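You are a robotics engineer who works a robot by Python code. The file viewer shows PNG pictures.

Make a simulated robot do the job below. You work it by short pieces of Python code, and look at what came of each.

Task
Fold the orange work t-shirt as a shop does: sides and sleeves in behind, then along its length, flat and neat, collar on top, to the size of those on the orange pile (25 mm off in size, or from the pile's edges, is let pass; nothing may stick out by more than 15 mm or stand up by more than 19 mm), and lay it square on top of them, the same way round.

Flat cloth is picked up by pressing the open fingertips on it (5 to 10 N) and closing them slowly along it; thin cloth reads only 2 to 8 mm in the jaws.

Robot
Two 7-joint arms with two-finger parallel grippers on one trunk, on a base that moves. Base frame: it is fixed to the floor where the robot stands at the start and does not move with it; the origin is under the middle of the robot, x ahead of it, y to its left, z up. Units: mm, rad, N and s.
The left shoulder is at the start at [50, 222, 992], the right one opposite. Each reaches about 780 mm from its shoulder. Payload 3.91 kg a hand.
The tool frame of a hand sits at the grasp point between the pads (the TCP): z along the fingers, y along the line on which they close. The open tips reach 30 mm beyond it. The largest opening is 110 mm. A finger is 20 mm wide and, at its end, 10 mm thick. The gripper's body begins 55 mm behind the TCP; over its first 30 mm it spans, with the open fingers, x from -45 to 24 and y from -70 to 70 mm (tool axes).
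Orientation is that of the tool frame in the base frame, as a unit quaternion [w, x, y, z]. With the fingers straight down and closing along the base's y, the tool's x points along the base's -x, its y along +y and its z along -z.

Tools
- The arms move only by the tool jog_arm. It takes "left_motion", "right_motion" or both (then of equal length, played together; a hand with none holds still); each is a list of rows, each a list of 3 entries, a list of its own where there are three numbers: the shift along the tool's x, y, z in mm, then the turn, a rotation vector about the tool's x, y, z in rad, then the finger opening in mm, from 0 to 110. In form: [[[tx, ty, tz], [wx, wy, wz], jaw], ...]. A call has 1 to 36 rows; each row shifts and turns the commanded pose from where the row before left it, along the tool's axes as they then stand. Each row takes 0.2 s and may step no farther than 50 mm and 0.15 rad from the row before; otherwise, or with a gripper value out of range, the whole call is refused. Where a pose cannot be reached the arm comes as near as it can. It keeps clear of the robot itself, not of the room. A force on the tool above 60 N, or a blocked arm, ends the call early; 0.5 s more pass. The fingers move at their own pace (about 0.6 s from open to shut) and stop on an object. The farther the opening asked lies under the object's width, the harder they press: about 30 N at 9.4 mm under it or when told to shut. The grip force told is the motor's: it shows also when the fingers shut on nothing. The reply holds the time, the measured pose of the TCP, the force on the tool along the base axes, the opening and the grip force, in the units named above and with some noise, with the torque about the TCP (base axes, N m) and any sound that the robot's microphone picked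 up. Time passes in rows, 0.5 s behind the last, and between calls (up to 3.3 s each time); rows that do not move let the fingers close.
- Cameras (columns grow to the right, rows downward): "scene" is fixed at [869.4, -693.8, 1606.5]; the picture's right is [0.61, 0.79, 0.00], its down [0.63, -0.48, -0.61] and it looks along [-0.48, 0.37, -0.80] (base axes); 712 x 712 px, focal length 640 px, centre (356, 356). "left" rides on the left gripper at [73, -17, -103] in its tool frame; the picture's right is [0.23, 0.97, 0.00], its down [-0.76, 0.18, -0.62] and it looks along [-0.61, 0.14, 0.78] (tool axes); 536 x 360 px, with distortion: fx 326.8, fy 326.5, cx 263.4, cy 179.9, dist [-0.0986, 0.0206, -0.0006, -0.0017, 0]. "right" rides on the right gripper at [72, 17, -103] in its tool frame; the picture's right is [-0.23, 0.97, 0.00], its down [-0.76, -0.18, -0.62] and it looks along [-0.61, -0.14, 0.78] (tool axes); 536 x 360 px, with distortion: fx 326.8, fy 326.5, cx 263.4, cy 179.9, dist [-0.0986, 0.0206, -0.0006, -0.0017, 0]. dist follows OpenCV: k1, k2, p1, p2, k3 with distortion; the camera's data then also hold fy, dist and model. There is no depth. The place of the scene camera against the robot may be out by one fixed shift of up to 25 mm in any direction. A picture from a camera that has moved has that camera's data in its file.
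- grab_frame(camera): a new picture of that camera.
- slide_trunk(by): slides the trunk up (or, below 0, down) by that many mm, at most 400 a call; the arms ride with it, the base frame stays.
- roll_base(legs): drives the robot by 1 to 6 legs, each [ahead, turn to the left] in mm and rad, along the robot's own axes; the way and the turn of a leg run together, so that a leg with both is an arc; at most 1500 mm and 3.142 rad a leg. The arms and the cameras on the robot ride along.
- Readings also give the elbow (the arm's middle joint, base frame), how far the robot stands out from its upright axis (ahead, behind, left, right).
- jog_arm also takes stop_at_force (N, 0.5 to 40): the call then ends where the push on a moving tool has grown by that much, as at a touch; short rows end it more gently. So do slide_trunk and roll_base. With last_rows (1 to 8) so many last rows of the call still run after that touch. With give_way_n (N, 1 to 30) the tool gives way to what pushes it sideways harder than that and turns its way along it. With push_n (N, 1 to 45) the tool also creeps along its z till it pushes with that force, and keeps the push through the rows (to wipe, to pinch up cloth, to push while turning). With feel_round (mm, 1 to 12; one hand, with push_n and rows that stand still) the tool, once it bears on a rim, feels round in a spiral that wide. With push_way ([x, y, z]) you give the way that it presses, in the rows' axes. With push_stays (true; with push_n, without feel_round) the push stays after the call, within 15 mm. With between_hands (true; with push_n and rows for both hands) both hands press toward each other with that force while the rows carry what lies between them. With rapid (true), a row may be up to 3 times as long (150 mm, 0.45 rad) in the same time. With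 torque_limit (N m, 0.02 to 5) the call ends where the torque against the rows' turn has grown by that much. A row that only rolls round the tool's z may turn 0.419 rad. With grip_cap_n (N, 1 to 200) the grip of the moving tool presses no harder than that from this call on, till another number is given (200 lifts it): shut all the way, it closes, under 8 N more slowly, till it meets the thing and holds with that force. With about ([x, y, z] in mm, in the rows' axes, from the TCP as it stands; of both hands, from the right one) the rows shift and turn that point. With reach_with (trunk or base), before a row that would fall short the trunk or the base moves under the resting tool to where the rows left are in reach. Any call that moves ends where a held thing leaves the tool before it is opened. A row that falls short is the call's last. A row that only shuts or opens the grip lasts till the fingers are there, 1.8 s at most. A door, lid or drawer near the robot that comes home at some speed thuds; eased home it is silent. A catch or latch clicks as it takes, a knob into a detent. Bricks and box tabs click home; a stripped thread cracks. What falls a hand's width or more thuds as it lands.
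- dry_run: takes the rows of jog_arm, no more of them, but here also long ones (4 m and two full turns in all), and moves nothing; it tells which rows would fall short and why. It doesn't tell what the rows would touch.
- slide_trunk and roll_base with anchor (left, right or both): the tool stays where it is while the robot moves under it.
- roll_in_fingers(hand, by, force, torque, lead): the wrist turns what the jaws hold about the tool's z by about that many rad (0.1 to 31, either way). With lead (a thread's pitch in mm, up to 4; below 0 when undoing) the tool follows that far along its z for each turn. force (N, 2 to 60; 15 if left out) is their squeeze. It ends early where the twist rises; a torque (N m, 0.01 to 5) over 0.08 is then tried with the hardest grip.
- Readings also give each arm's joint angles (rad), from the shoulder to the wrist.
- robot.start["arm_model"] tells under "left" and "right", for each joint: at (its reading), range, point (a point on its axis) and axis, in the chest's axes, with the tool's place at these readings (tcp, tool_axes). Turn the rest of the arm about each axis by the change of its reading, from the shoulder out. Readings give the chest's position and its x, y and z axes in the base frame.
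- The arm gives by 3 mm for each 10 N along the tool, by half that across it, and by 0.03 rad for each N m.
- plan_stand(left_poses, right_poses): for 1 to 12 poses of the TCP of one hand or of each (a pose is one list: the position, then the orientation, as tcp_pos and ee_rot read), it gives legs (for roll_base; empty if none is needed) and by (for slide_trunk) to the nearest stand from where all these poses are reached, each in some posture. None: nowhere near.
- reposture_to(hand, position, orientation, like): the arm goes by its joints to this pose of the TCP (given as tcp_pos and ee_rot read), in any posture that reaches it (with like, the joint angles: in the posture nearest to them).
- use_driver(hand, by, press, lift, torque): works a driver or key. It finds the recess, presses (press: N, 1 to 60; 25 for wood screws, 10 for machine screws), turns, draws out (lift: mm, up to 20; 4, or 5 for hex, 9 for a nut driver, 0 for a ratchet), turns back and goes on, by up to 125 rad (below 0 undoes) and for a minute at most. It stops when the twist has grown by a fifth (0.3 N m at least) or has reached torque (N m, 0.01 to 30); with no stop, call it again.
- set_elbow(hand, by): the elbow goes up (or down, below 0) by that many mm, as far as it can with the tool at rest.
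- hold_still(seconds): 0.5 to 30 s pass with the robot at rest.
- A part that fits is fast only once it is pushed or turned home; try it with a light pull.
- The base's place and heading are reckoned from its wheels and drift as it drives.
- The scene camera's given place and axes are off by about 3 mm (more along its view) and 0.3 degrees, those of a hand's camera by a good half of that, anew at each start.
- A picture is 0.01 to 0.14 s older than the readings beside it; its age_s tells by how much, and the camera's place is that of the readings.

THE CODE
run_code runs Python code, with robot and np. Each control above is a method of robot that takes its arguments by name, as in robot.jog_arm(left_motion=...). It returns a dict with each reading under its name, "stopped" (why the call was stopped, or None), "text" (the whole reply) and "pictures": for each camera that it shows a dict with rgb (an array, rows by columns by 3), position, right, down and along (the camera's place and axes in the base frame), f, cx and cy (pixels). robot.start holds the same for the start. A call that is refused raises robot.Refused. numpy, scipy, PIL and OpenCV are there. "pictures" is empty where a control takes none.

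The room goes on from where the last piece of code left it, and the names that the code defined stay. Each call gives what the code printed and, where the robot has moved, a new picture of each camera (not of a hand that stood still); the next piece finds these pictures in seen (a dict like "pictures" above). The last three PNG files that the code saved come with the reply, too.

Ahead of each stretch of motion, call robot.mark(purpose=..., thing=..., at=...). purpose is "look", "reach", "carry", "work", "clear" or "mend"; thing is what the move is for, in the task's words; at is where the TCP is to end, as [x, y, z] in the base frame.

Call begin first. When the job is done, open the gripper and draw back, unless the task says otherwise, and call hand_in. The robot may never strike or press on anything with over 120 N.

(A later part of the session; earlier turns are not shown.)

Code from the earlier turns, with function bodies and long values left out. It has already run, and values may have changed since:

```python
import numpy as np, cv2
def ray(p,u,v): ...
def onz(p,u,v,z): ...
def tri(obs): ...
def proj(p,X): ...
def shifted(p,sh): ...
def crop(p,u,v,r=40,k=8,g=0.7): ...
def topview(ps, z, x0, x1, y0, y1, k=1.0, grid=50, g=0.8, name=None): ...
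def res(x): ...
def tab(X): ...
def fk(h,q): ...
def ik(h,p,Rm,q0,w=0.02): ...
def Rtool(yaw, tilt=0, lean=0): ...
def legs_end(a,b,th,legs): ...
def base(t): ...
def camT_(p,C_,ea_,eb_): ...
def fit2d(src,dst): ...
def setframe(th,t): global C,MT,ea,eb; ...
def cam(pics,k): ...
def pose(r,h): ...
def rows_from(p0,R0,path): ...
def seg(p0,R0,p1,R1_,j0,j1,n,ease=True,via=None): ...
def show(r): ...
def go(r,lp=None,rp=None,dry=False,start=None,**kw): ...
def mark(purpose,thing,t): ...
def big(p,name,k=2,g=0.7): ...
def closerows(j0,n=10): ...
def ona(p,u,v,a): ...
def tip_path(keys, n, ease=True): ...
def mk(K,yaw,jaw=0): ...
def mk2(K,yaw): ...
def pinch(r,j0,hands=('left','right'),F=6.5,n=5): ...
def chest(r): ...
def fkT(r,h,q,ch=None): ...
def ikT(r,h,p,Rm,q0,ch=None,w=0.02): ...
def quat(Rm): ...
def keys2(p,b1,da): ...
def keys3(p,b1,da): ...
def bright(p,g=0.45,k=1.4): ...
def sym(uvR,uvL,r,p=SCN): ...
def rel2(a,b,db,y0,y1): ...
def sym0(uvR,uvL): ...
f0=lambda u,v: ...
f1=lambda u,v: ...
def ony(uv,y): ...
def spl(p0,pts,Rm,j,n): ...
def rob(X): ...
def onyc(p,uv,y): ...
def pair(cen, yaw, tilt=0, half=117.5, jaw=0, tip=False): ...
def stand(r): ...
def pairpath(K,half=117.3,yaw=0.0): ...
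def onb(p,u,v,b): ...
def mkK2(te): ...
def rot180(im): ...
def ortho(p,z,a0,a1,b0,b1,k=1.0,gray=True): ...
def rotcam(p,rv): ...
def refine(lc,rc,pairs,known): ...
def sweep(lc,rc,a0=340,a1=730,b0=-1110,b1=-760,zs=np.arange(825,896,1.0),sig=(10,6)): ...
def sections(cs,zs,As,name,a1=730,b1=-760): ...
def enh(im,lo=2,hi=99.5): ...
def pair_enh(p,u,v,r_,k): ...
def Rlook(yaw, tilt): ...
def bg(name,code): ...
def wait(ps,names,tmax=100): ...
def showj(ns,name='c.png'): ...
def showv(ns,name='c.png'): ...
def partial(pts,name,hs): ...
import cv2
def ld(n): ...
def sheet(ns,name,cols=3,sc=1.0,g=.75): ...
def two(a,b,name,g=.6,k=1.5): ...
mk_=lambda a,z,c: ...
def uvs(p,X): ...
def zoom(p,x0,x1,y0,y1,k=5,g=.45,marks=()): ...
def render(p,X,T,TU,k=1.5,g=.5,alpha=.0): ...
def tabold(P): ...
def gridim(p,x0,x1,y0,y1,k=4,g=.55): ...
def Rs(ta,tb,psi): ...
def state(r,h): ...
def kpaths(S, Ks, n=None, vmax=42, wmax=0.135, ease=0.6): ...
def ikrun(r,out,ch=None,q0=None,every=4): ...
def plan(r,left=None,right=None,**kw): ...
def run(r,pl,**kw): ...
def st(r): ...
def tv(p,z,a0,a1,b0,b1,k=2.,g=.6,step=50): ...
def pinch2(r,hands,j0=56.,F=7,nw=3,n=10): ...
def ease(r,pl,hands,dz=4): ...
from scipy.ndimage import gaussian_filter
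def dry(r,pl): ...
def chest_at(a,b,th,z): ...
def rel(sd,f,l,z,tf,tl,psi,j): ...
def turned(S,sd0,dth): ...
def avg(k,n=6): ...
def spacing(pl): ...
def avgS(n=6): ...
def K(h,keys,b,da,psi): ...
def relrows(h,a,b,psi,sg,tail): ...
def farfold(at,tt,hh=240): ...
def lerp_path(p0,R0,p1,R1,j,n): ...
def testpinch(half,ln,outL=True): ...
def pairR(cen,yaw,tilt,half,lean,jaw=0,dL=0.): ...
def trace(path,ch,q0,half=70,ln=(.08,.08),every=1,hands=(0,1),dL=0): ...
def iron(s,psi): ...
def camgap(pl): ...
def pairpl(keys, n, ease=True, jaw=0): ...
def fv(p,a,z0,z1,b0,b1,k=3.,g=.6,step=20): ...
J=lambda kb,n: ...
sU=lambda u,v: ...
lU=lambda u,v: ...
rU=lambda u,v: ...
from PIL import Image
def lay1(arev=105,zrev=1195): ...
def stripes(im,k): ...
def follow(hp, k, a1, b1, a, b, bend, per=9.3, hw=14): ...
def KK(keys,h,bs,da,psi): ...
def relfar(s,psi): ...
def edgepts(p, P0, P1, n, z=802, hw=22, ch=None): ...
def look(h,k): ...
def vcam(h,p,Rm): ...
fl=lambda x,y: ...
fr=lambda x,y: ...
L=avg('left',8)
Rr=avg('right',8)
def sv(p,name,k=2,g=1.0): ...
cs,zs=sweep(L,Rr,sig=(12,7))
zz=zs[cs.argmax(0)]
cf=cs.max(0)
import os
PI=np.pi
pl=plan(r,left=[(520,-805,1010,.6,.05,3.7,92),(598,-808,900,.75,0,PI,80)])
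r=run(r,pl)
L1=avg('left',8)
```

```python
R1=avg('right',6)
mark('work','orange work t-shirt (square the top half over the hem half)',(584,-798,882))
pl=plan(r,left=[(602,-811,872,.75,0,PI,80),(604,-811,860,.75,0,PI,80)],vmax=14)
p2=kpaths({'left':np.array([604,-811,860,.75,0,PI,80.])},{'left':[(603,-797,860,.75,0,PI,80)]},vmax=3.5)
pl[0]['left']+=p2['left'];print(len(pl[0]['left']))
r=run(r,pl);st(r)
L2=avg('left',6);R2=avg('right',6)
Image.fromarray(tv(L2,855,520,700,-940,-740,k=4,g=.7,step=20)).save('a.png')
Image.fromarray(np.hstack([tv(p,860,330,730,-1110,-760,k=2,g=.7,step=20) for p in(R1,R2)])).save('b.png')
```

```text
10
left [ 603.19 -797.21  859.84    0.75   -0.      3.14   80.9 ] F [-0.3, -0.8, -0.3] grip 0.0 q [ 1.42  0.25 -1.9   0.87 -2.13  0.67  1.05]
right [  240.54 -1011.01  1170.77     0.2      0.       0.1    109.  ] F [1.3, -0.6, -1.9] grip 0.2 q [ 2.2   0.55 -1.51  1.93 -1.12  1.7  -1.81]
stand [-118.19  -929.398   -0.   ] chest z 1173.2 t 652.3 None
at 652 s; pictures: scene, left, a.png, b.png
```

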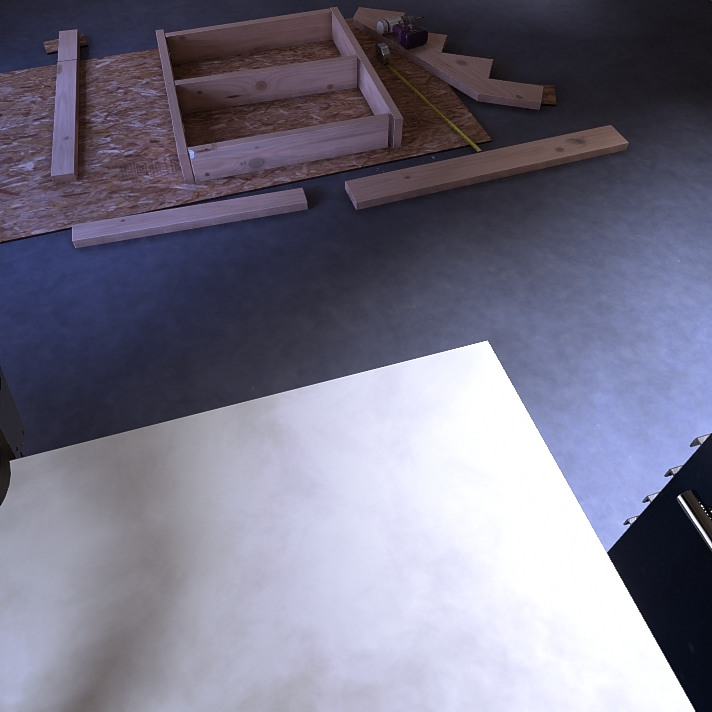

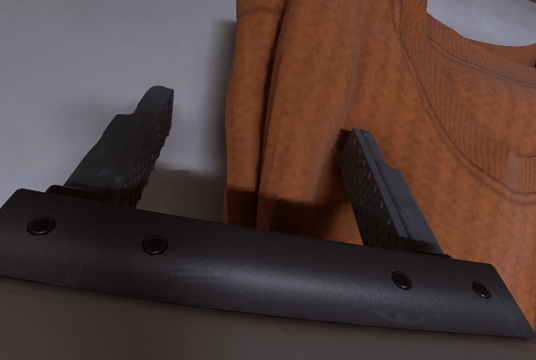

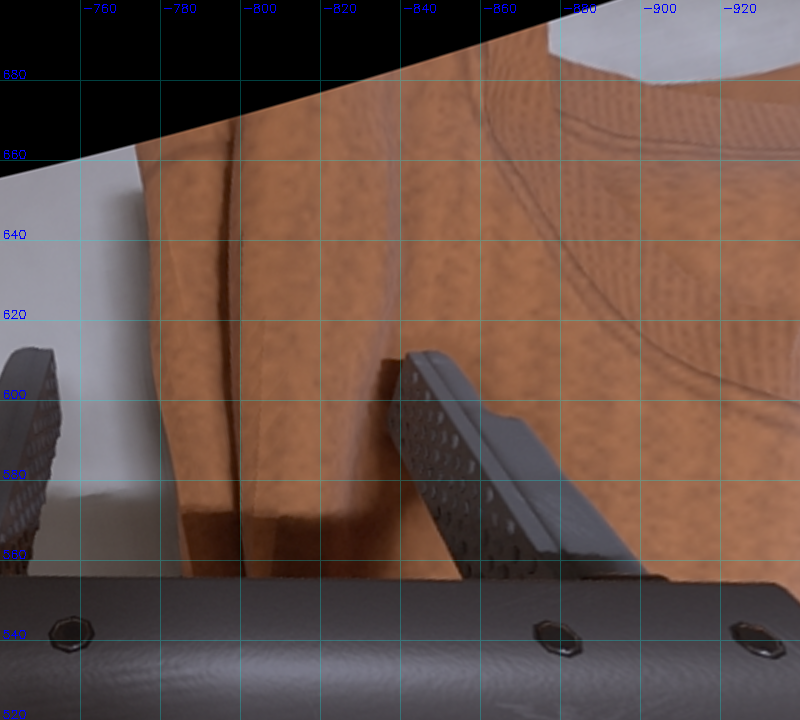

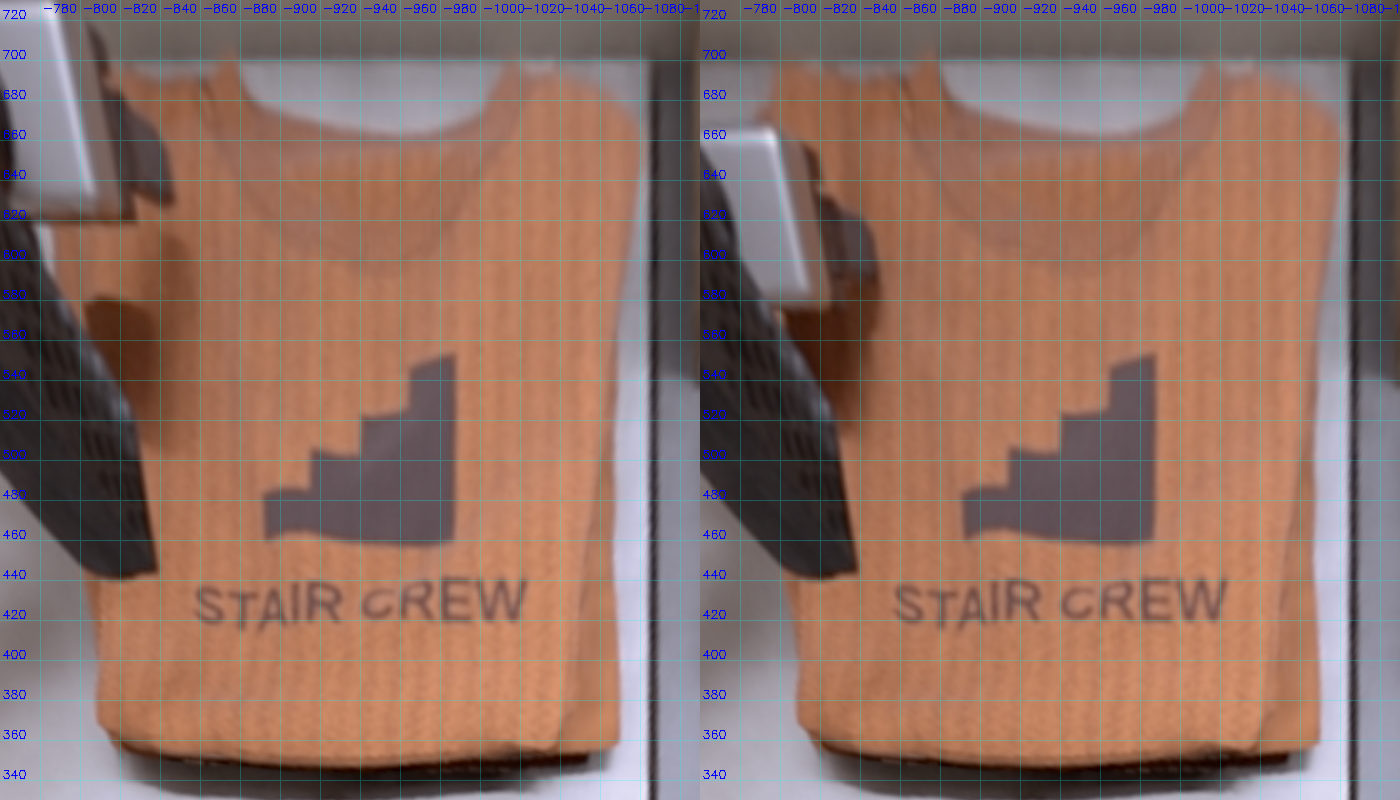

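```python
def flow(p,q,z,a0,a1,b0,b1,pts,w=14,k=2):
    ims=[]
    for c in(p,q):
        g=np.log(np.maximum(ortho(c,z,a0,a1,b0,b1,k)@[.5,.4,.1],0)+8);g=gaussian_filter(g,k*.8)-gaussian_filter(g,k*6);ims.append(g.astype(np.float32))
    out=[]
    for a_,b_,s_ in pts:
        y=int((a1-a_)*k);x=int((b1-b_)*k);W=w*k;S=s_*k
        T=ims[0][y-W:y+W,x-W:x+W];y0=max(0,y-W-S);x0=max(0,x-W-S);I=ims[1][y0:y+W+S,x0:x+W+S]
        m=cv2.matchTemplate(I,T,cv2.TM_CCOEFF_NORMED);j,i=np.unravel_index(m.argmax(),m.shape)
        print('(%d,%d): da %.1f db %.1f  c %.2f'%(a_,b_,-(y0+j-(y-W))/k,-(x0+i-(x-W))/k,m.max()))
FP=[(465,-892,25),(460,-985,25),(548,-975,25),(425,-865,25),(425,-1010,25),(600,-945,20),(675,-880,20),(665,-1070,20)]
flow(R1,R2,860,300,760,-1140,-730,FP)
s=state(r,'left')
p2=kpaths({'left':s},{'left':[(603,-795,859,.75,0,PI,42)]},n=7,ease=.3)
r=run(r,(p2,{'left':[(603,-795,859,.75,0,PI,42)]}));st(r)
L3=avg('left',6);R3=avg('right',6)
flow(R1,R3,860,300,760,-1140,-730,FP)
Image.fromarray(tv(L3,855,520,700,-940,-740,k=4,g=.7,step=20)).save('a.png')
Image.fromarray(np.hstack([tv(p,860,330,730,-1110,-760,k=2,g=.7,step=20) for p in(R1,R3)])).save('b.png')
```

```text
(465,-892): da 0.5 db 0.5  c 1.00
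(460,-985): da 0.5 db 0.0  c 1.00
(548,-975): da 0.0 db 0.0  c 1.00
(425,-865): da 0.5 db 0.0  c 0.99
(425,-1010): da 0.0 db 0.0  c 1.00
(600,-945): da 0.0 db 0.0  c 0.96
(675,-880): da 0.5 db 0.0  c 0.96
(665,-1070): da 2.0 db 0.0  c 0.99
left [ 603.19 -795.26  859.23    0.75   -0.      3.14   42.3 ] F [0.1, -1.4, -0.2] grip 0.0 q [ 1.42  0.25 -1.9   0.87 -2.14  0.67  1.06]
right [  240.45 -1011.04  1170.77     0.2      0.       0.1    109.  ] F [1.3, -0.5, -2.0] grip 0.2 q [ 2.2   0.55 -1.51  1.93 -1.12  1.7  -1.81]
stand [-118.19  -929.398   -0.   ] chest z 1173.2 t 654.0 None
(465,-892): da 2.5 db 8.0  c 0.97
(460,-985): da 8.0 db 9.5  c 0.97
(548,-975): da 3.5 db 10.5  c 0.94
(425,-865): da 2.5 db 6.0  c 0.95
(425,-1010): da 4.5 db 6.5  c 0.95
(600,-945): da 4.0 db 14.0  c 0.74
(675,-880): da 2.0 db 7.5  c 0.86
(665,-1070): da 11.5 db 0.0  c 0.95
at 655 s; pictures: scene, left, a.png, b.png
```

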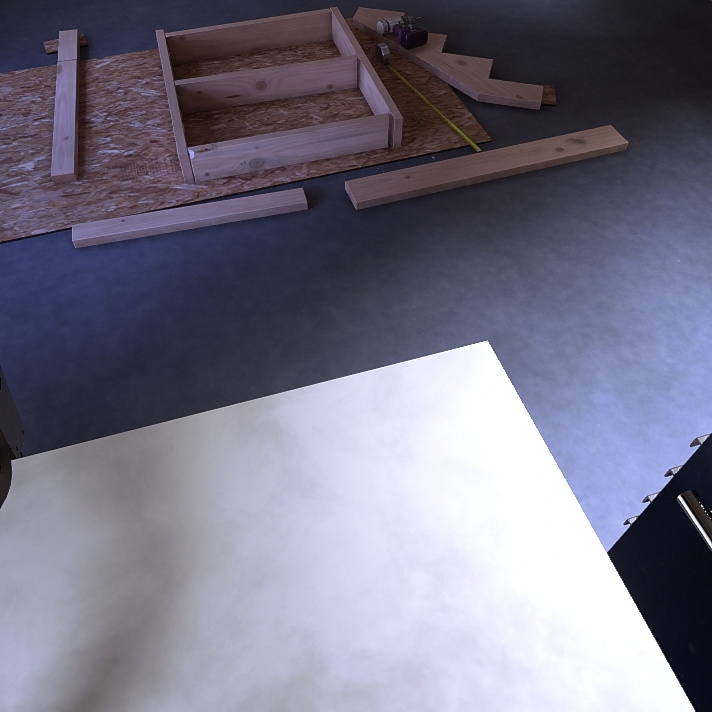

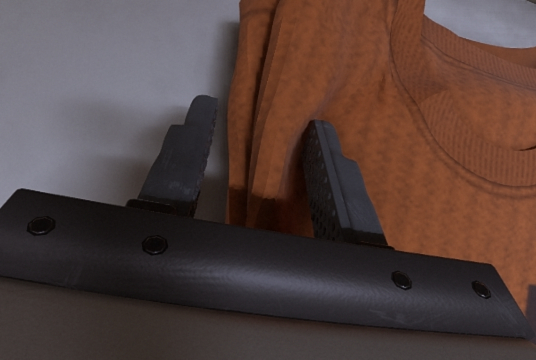

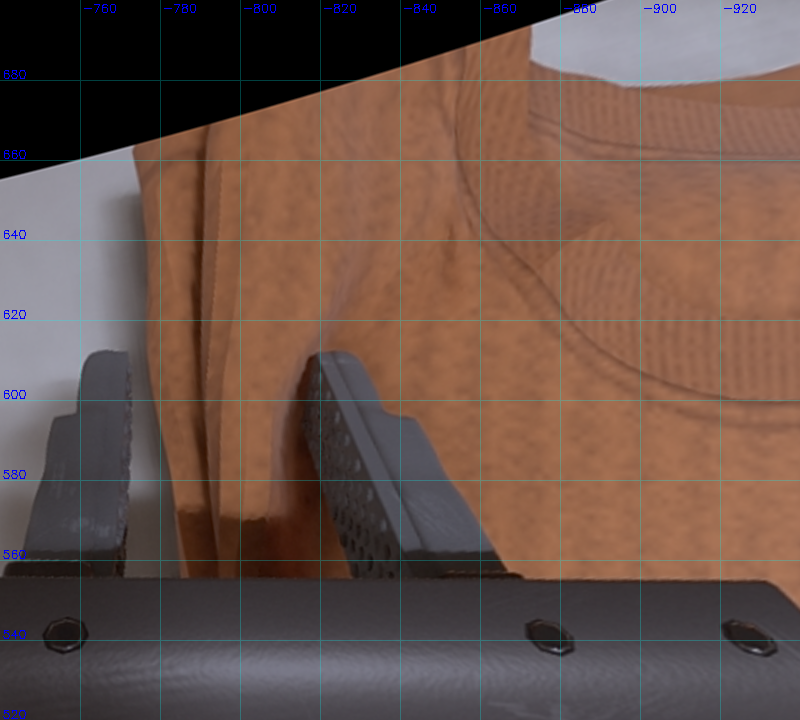

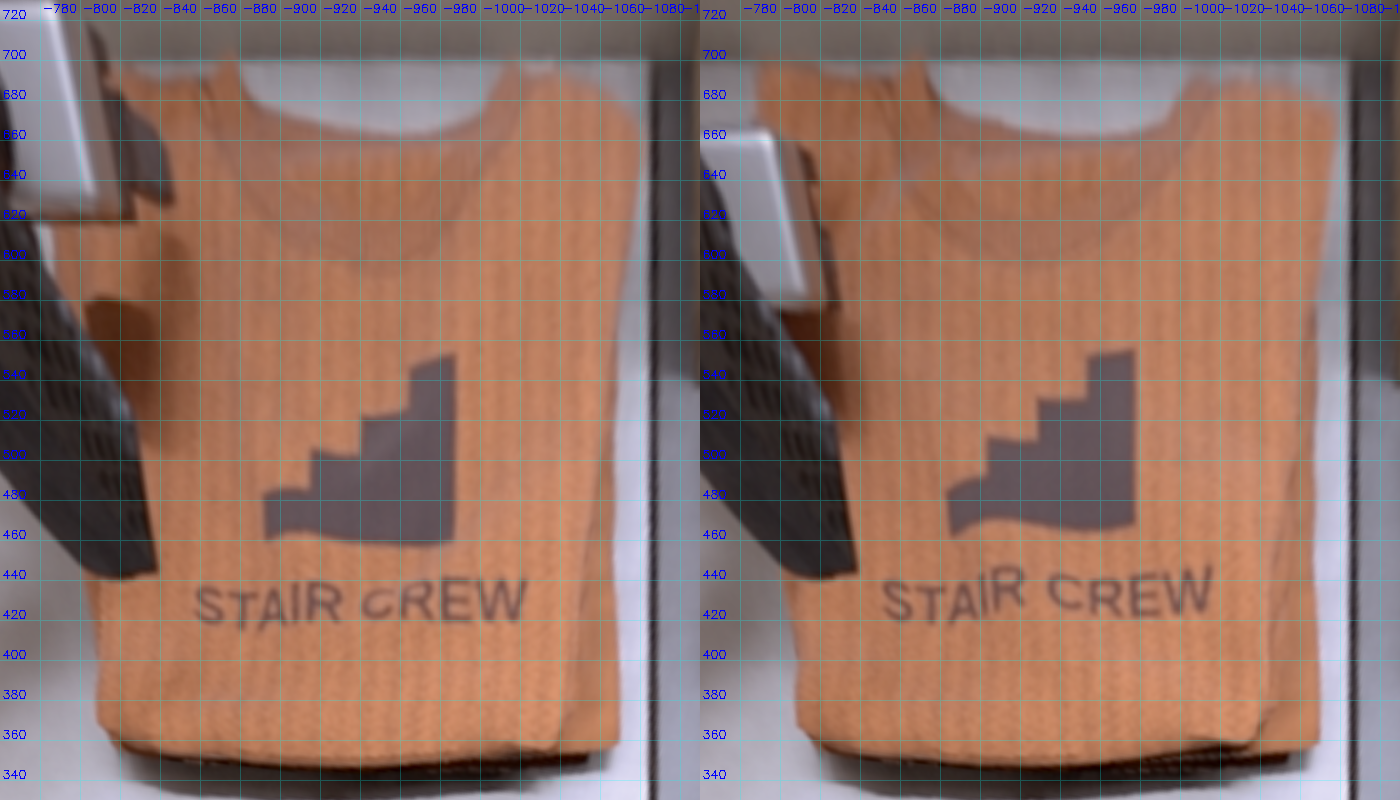

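```python
s=state(r,'left');K=[(602,-782,859,.75,0,PI,42)]
p2=kpaths({'left':s},{'left':K},n=5,ease=.3)
r=run(r,(p2,{'left':K}));st(r)
L4=avg('left',6);R4=avg('right',6)
flow(R1,R4,860,300,760,-1140,-730,[(a,b,30) for a,b,_ in FP[:6]]+FP[6:7])
Image.fromarray(tv(L4,855,520,700,-940,-740,k=4,g=.7,step=20)).save('a.png')
Image.fromarray(np.hstack([tv(p,860,330,730,-1110,-760,k=2,g=.7,step=20) for p in(R1,R4)])).save('b.png')
```

```text
left [ 601.46 -781.58  858.31    0.75    0.      3.15   42.3 ] F [-1.0, -1.1, -0.5] grip 0.2 q [ 1.42  0.29 -1.9   0.9  -2.15  0.67  1.06]
right [  240.54 -1011.01  1170.77     0.2      0.       0.1    109.  ] F [1.3, -0.4, -2.0] grip 0.1 q [ 2.2   0.55 -1.51  1.93 -1.12  1.7  -1.81]
stand [-118.19  -929.398   -0.   ] chest z 1173.2 t 656.1 None
(465,-892): da 4.0 db 15.5  c 0.93
(460,-985): da 12.0 db 19.0  c 0.95
(548,-975): da 5.0 db 23.0  c 0.94
(425,-865): da 4.0 db 11.0  c 0.89
(425,-1010): da 13.0 db 15.5  c 0.63
(600,-945): da 4.0 db 27.0  c 0.73
(675,-880): da 3.5 db 20.0  c 0.78
at 657 s; pictures: scene, left, a.png, b.png
```

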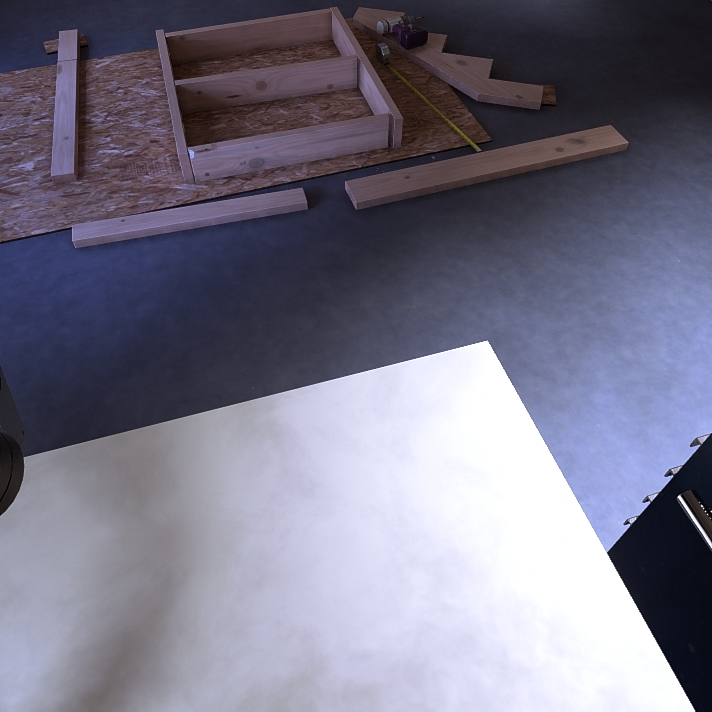

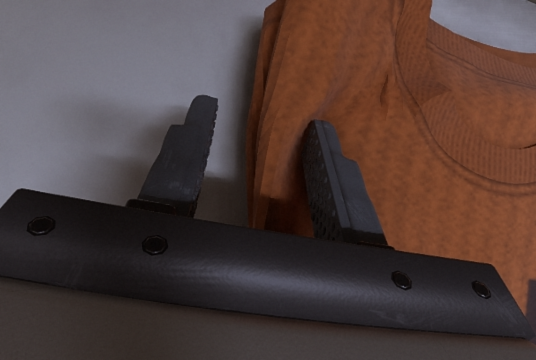

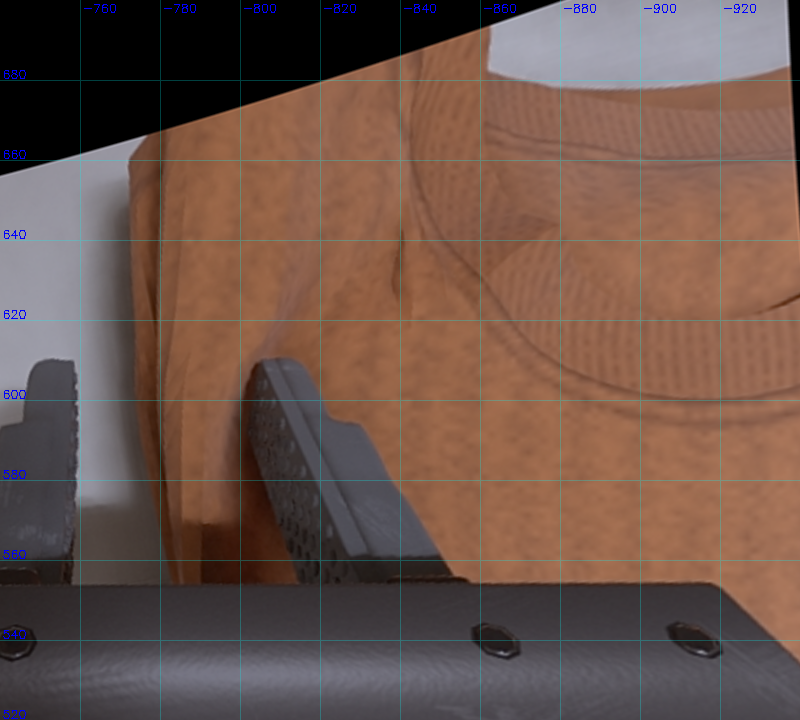

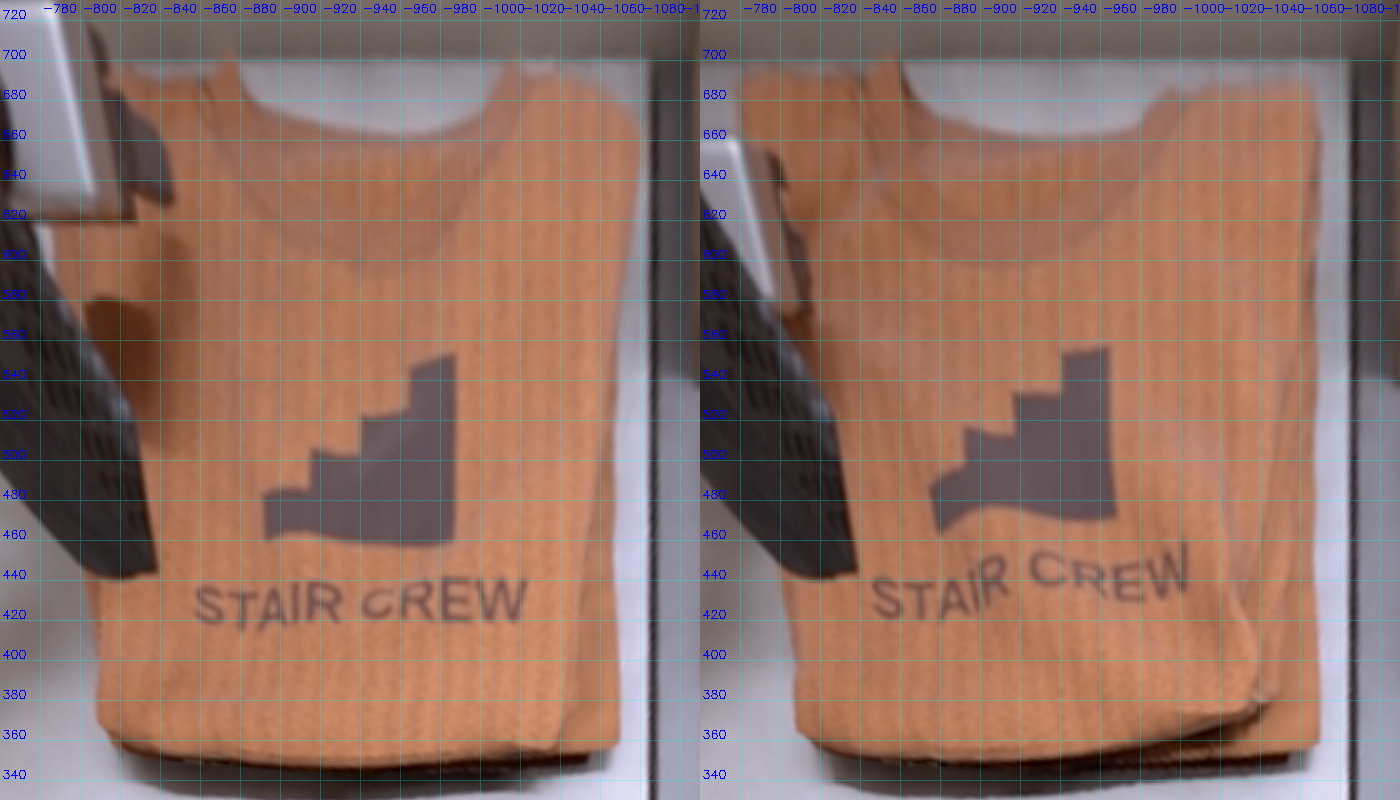

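```python
pl=plan(r,left=[(598,-782,885,.75,0,PI,46),(540,-800,960,.72,0,PI,75),(400,-850,1030,.7,0,PI,109)],vmax=35)
ikrun(r,pl[0])
pk=np.array([[355,-808,855],[355,-1037,855],[440,-915,880],[600,-781,865],[600,-1065,865],[690,-920,860]],float)
look('left',(400,-850,1030,.7,0,PI,109));look('left',(350,-850,1100,.85,0,PI,109));look('left',(400,-812,1185,.35,.15,4.6,109));look('left',(440,-830,1130,.4,.1,4.6,109))
```

```text
left 11 rows, worst err 0.0 end q [ 1.86  0.54 -1.8   1.98 -2.09  1.33  1.55] min elbow 0.95 j5 -2.14..-2.09 j7 1.06..1.55
left (400, -850, 1030, 0.7, 0, 3.141592653589793, 109) cam [ 370. -832. 1178.] [[188, 196], [401, 231], [315, 128], [208, -50], [457, 22], [348, -84]]
left (350, -850, 1100, 0.85, 0, 3.141592653589793, 109) cam [ 298. -832. 1242.] [[195, 183], [374, 214], [297, 126], [211, -3], [407, 48], [318, -27]]
left (400, -812, 1185, 0.35, 0.15, 4.6, 109) cam [ 344. -758. 1316.] [[137, 31], [150, 187], [207, 116], [316, 20], [291, 188], [347, 110]]
left (440, -830, 1130, 0.4, 0.1, 4.6, 109) cam [ 378. -769. 1255.] [[81, 5], [112, 191], [174, 108], [302, -8], [275, 185], [337, 97]]
at 657 s; pictures: none, as the robot has not moved
```

```python
pl=plan(r,left=[(597,-782,885,.75,0,PI,46),(530,-800,1010,.6,.05,3.7,85),(400,-812,1185,.35,.15,4.6,109)],vmax=40)
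ikrun(r,pl[0])
mark('clear','orange work t-shirt',(390,-816,1213))
r=run(r,pl);st(r)
L=avg('left',8);Rr=avg('right',8);V3=(L,Rr)
Image.fromarray(np.hstack([tv(p,860,330,730,-1110,-750,k=2.2,g=.7,step=20) for p in(L,Rr)])).save('a.png')
cs,zs=sweep(L,Rr,sig=(10,7),zs=np.arange(825,906,1.))
sections(cs,zs,[390,415,440,470,510,560,610,650],'b.png')
```

```text
left 19 rows, worst err 0.0 end q [ 2.05  0.41 -1.53  1.44 -1.54  1.8   2.46] min elbow 0.95 j5 -2.14..-1.54 j7 1.07..2.46
left [ 399.85 -812.63 1185.19    0.35    0.15    4.6   106.4 ] F [-1.5, 0.9, 0.0] grip 0.0 q [ 2.06  0.41 -1.55  1.44 -1.53  1.79  2.46]
right [  240.48 -1011.13  1170.77     0.2      0.       0.1    109.  ] F [1.2, -0.1, -1.8] grip 0.0 q [ 2.2   0.55 -1.51  1.93 -1.12  1.7  -1.81]
stand [-118.19  -929.398   -0.   ] chest z 1173.1 t 660.9 None
at 661 s; pictures: scene, left, a.png, b.png
```

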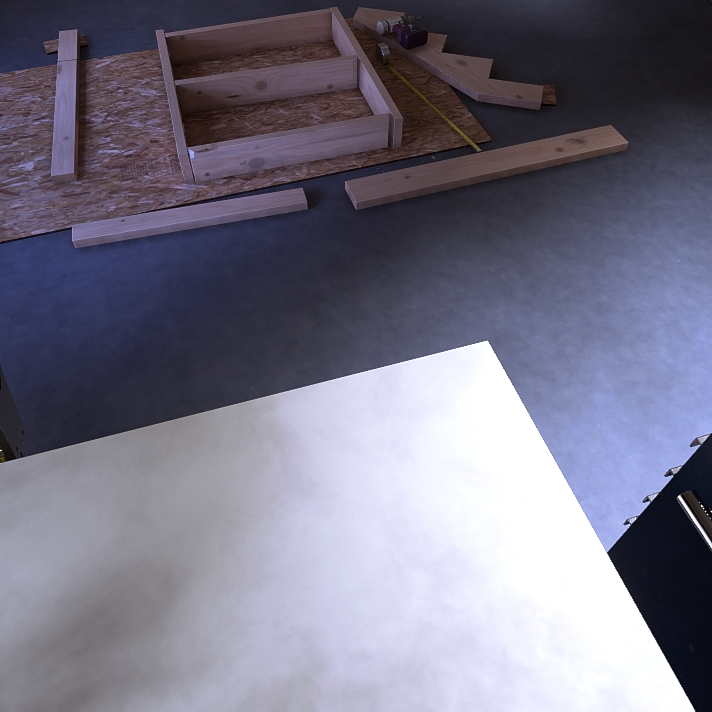

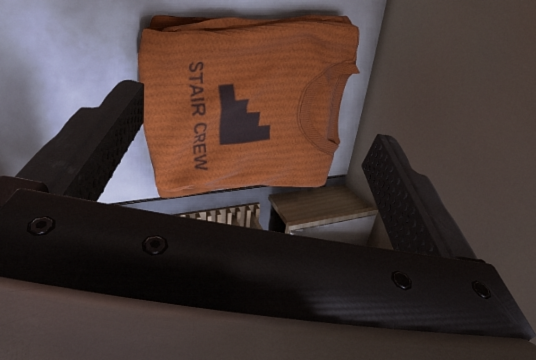

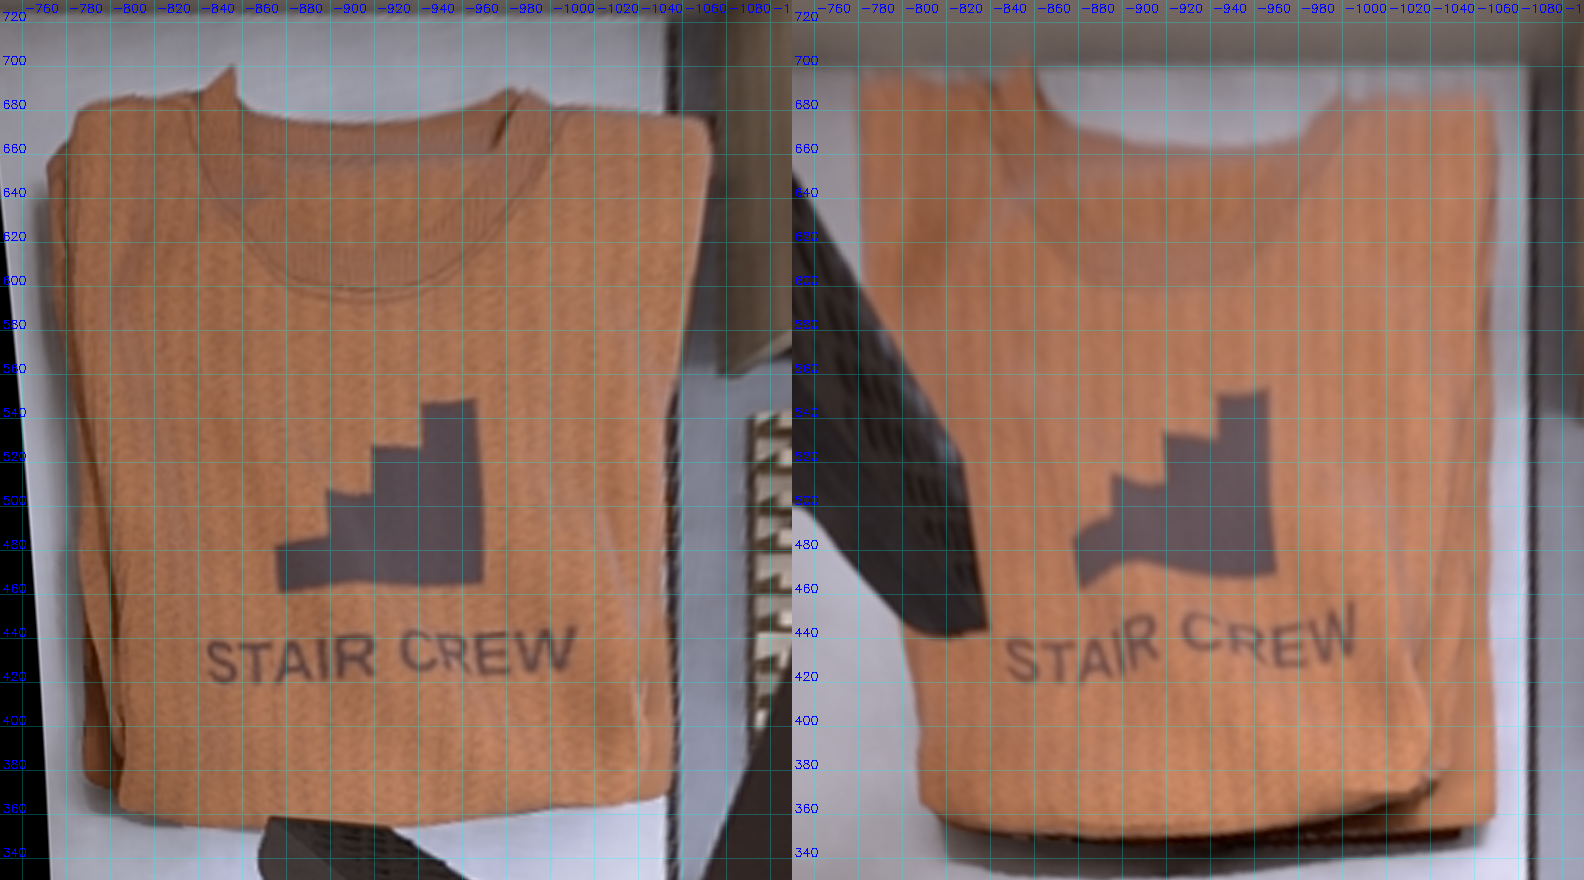

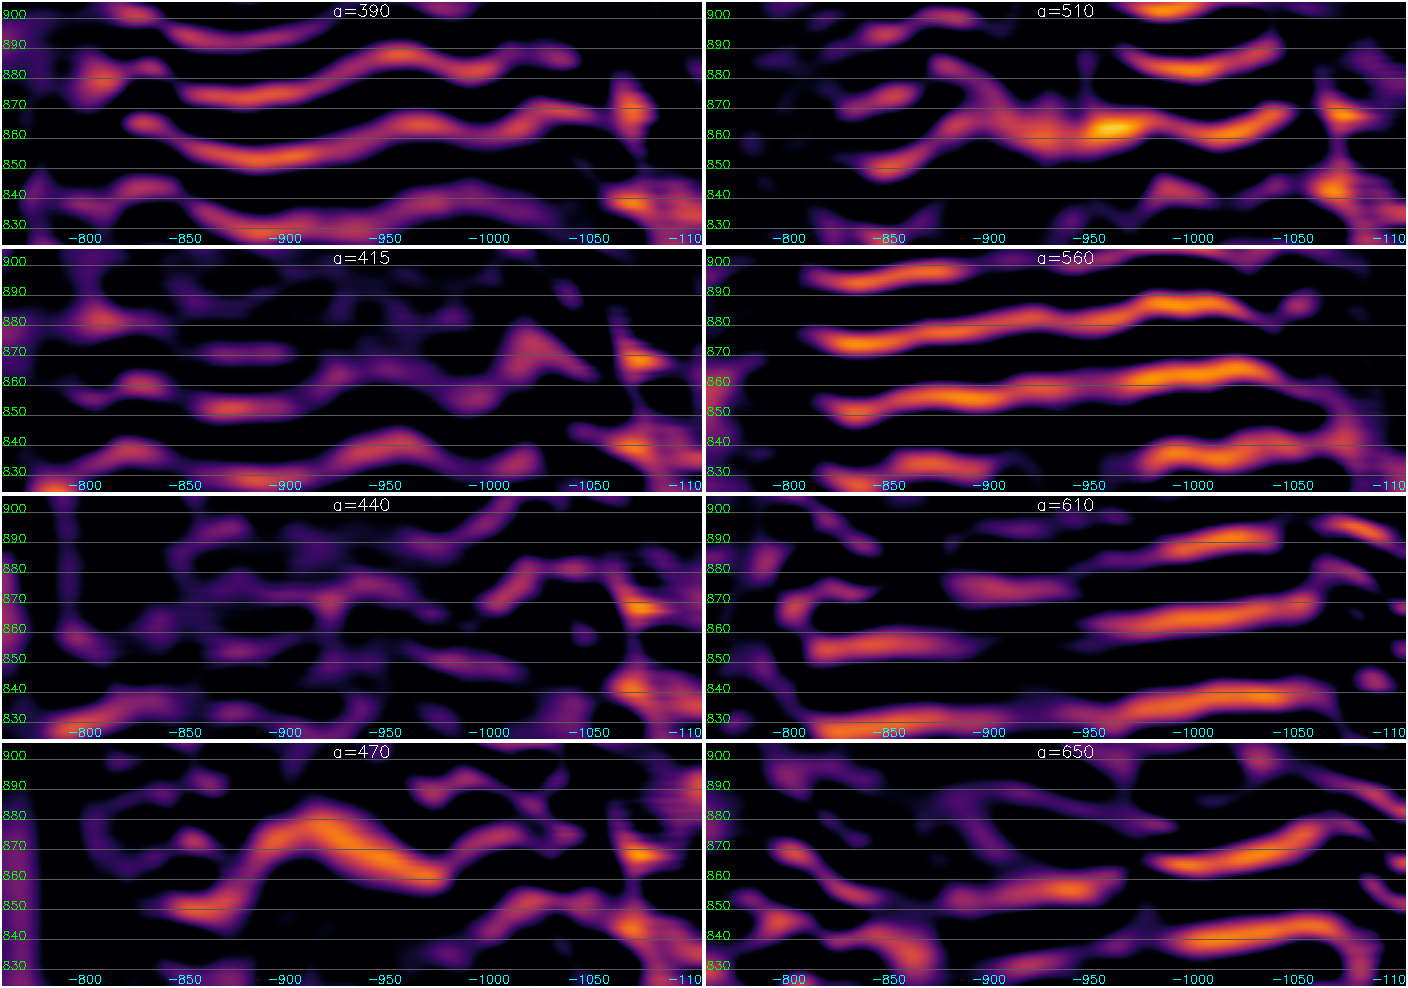

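```python
pl=plan(r,right=[(480,-1010,990,.45,0,0.03,50),(572,-1008,885,.55,0,0,14),(575,-1008,853,.55,0,0,12)],vmax=38)
ikrun(r,pl[0]);dry(r,pl)
```

```text
right 16 rows, worst err 0.0 end q [ 1.43  0.08 -1.88  0.73 -1.85  0.85 -2.27] min elbow 0.73 j5 -1.85..-1.17 j7 -2.27..-1.83
every row is in reach
at 661 s; pictures: scene
```

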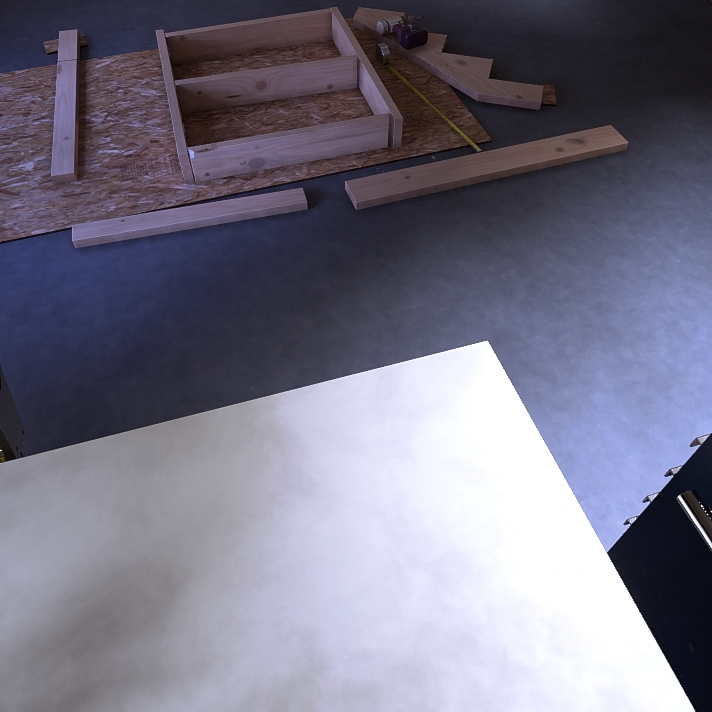

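```python
pl=plan(r,right=[(480,-1010,1000,.45,0,0.03,50),(570,-1008,892,.55,0,0,12)],vmax=40)
mark('reach','orange work t-shirt (right side)',(559,-1008,878))
r=run(r,pl);st(r)
R5=avg('right',6);L5=avg('left',6)
im=np.clip(255*(R5['rgb']/200.)**.7,0,255).astype(np.uint8)[::-1,::-1]
Image.fromarray(cv2.resize(im,None,fx=2.5,fy=2.5,interpolation=cv2.INTER_CUBIC)).save('a.png');print(R5['position'])
```

```text
left [ 399.98 -812.37 1184.99    0.35    0.15    4.6   106.4 ] F [-1.4, 0.4, 0.9] grip 0.1 q [ 2.06  0.41 -1.55  1.44 -1.54  1.79  2.46]
right [  570.87 -1007.27   891.56     0.55    -0.       0.01    12.5 ] F [-0.6, 1.1, -0.2] grip 0.1 q [ 1.5   0.13 -1.84  0.85 -1.88  0.93 -2.24]
stand [-118.19  -929.398   -0.   ] chest z 1173.5 t 664.1 None
[ 440.27924511 -990.89770119  967.7       ]
at 664 s; pictures: scene, right, a.png
```

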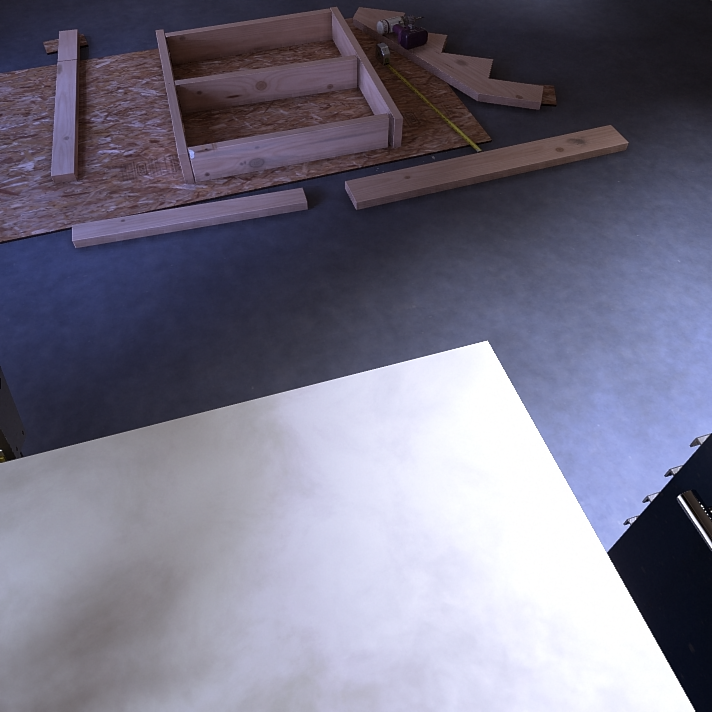

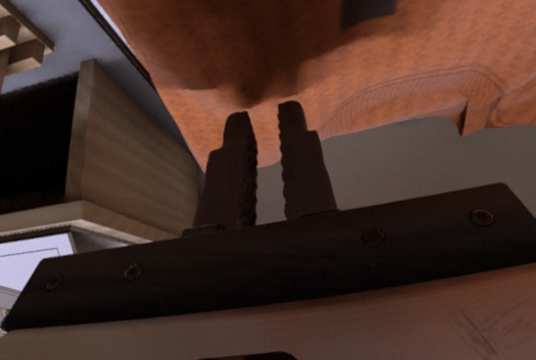

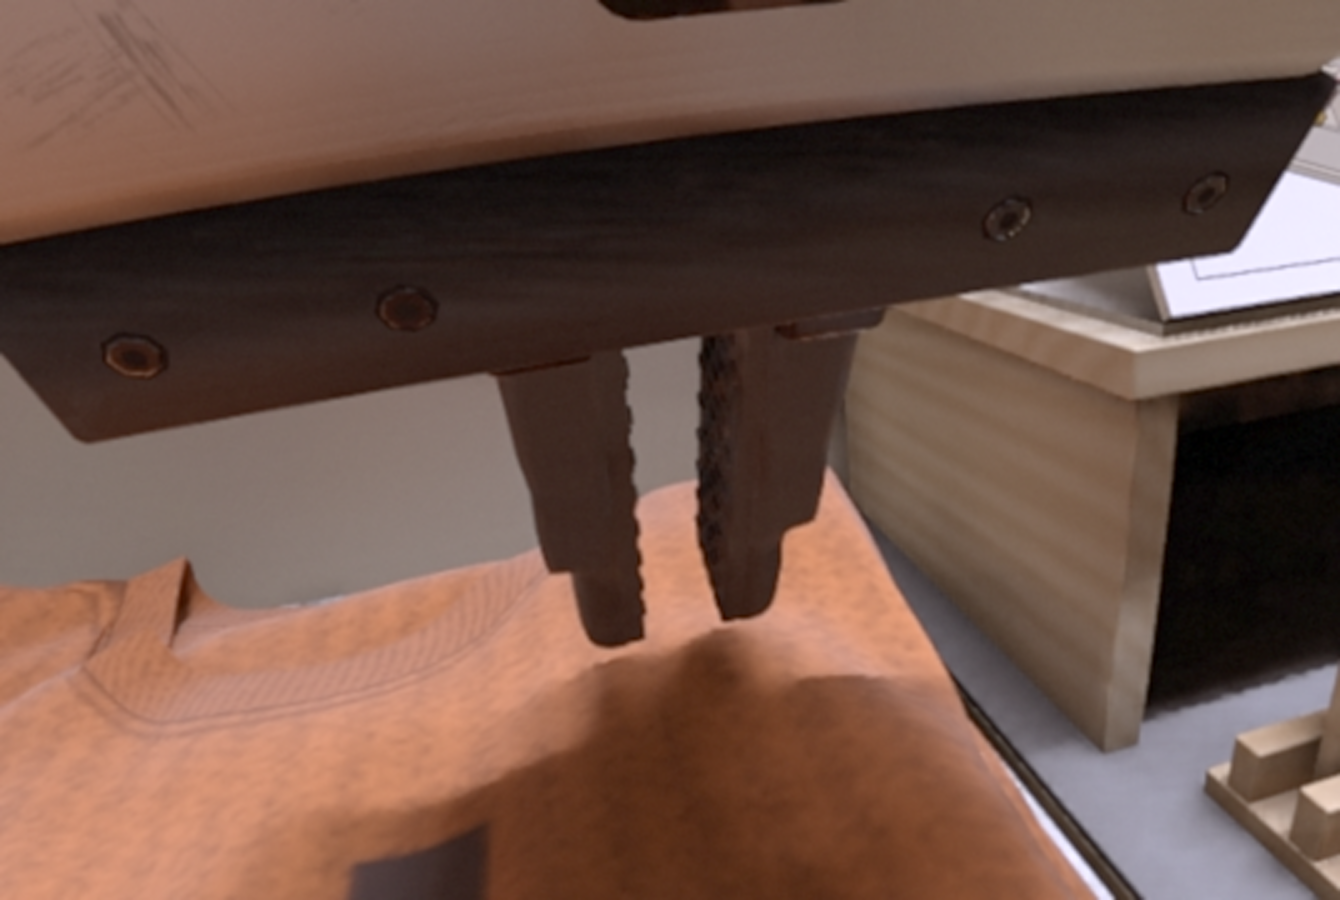

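```python
mark('work','orange work t-shirt (slide it square on the pile)',(559,-1022,872))
pl=plan(r,right=[(575,-1008,853,.55,0,0,12)],vmax=14)
r=run(r,pl)
Rm=pose(r,'right')[1];dn=(Rm.T@[0,0,-1.]).round(3).tolist();sd=(Rm.T@[0,-1.,0])
rows=[[[0,0,0],[0,0,0],12.]]*4+[[(sd*d).round(2).tolist(),[0,0,0],12.] for d in(2,3,3,3,3)]
r=robot.jog_arm(right_motion=rows,push_n=6,push_way=dn);st(r)
L6=avg('left',6);R6=avg('right',4)
Image.fromarray(np.hstack([tv(p,860,330,730,-1110,-750,k=2.2,g=.7,step=20) for p in(L5,L6)])).save('a.png')
flow(L5,L6,860,300,760,-1140,-730,[(470,-880,22),(425,-850,22),(600,-915,20),(690,-856,20),(660,-778,18),(675,-790,18),(368,-806,15),(540,-945,22)],w=12)
```

```text
left [ 399.48 -811.8  1185.19    0.35    0.15    4.6   106.4 ] F [-1.6, 0.1, 0.7] grip 0.0 q [ 2.06  0.41 -1.55  1.44 -1.54  1.79  2.46]
right [  574.96 -1017.92   853.18     0.55     0.01    -0.      11.6 ] F [1.2, 7.0, 5.0] grip 0.2 q [ 1.42  0.12 -1.85  0.76 -1.88  0.84 -2.28]
stand [-118.19  -929.398   -0.   ] chest z 1173.5 t 667.8 None
(470,-880): da 1.5 db -6.5  c 0.99
(425,-850): da 2.0 db -4.0  c 0.98
(600,-915): da -1.0 db -12.0  c 0.90
(690,-856): da 1.0 db -1.0  c 0.98
(660,-778): da 0.5 db -1.0  c 0.93
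(675,-790): da 1.0 db -2.0  c 0.96
(368,-806): da 0.5 db -1.0  c 0.97
(540,-945): da -19.5 db 11.5  c 0.97
at 669 s; pictures: scene, right, a.png
```

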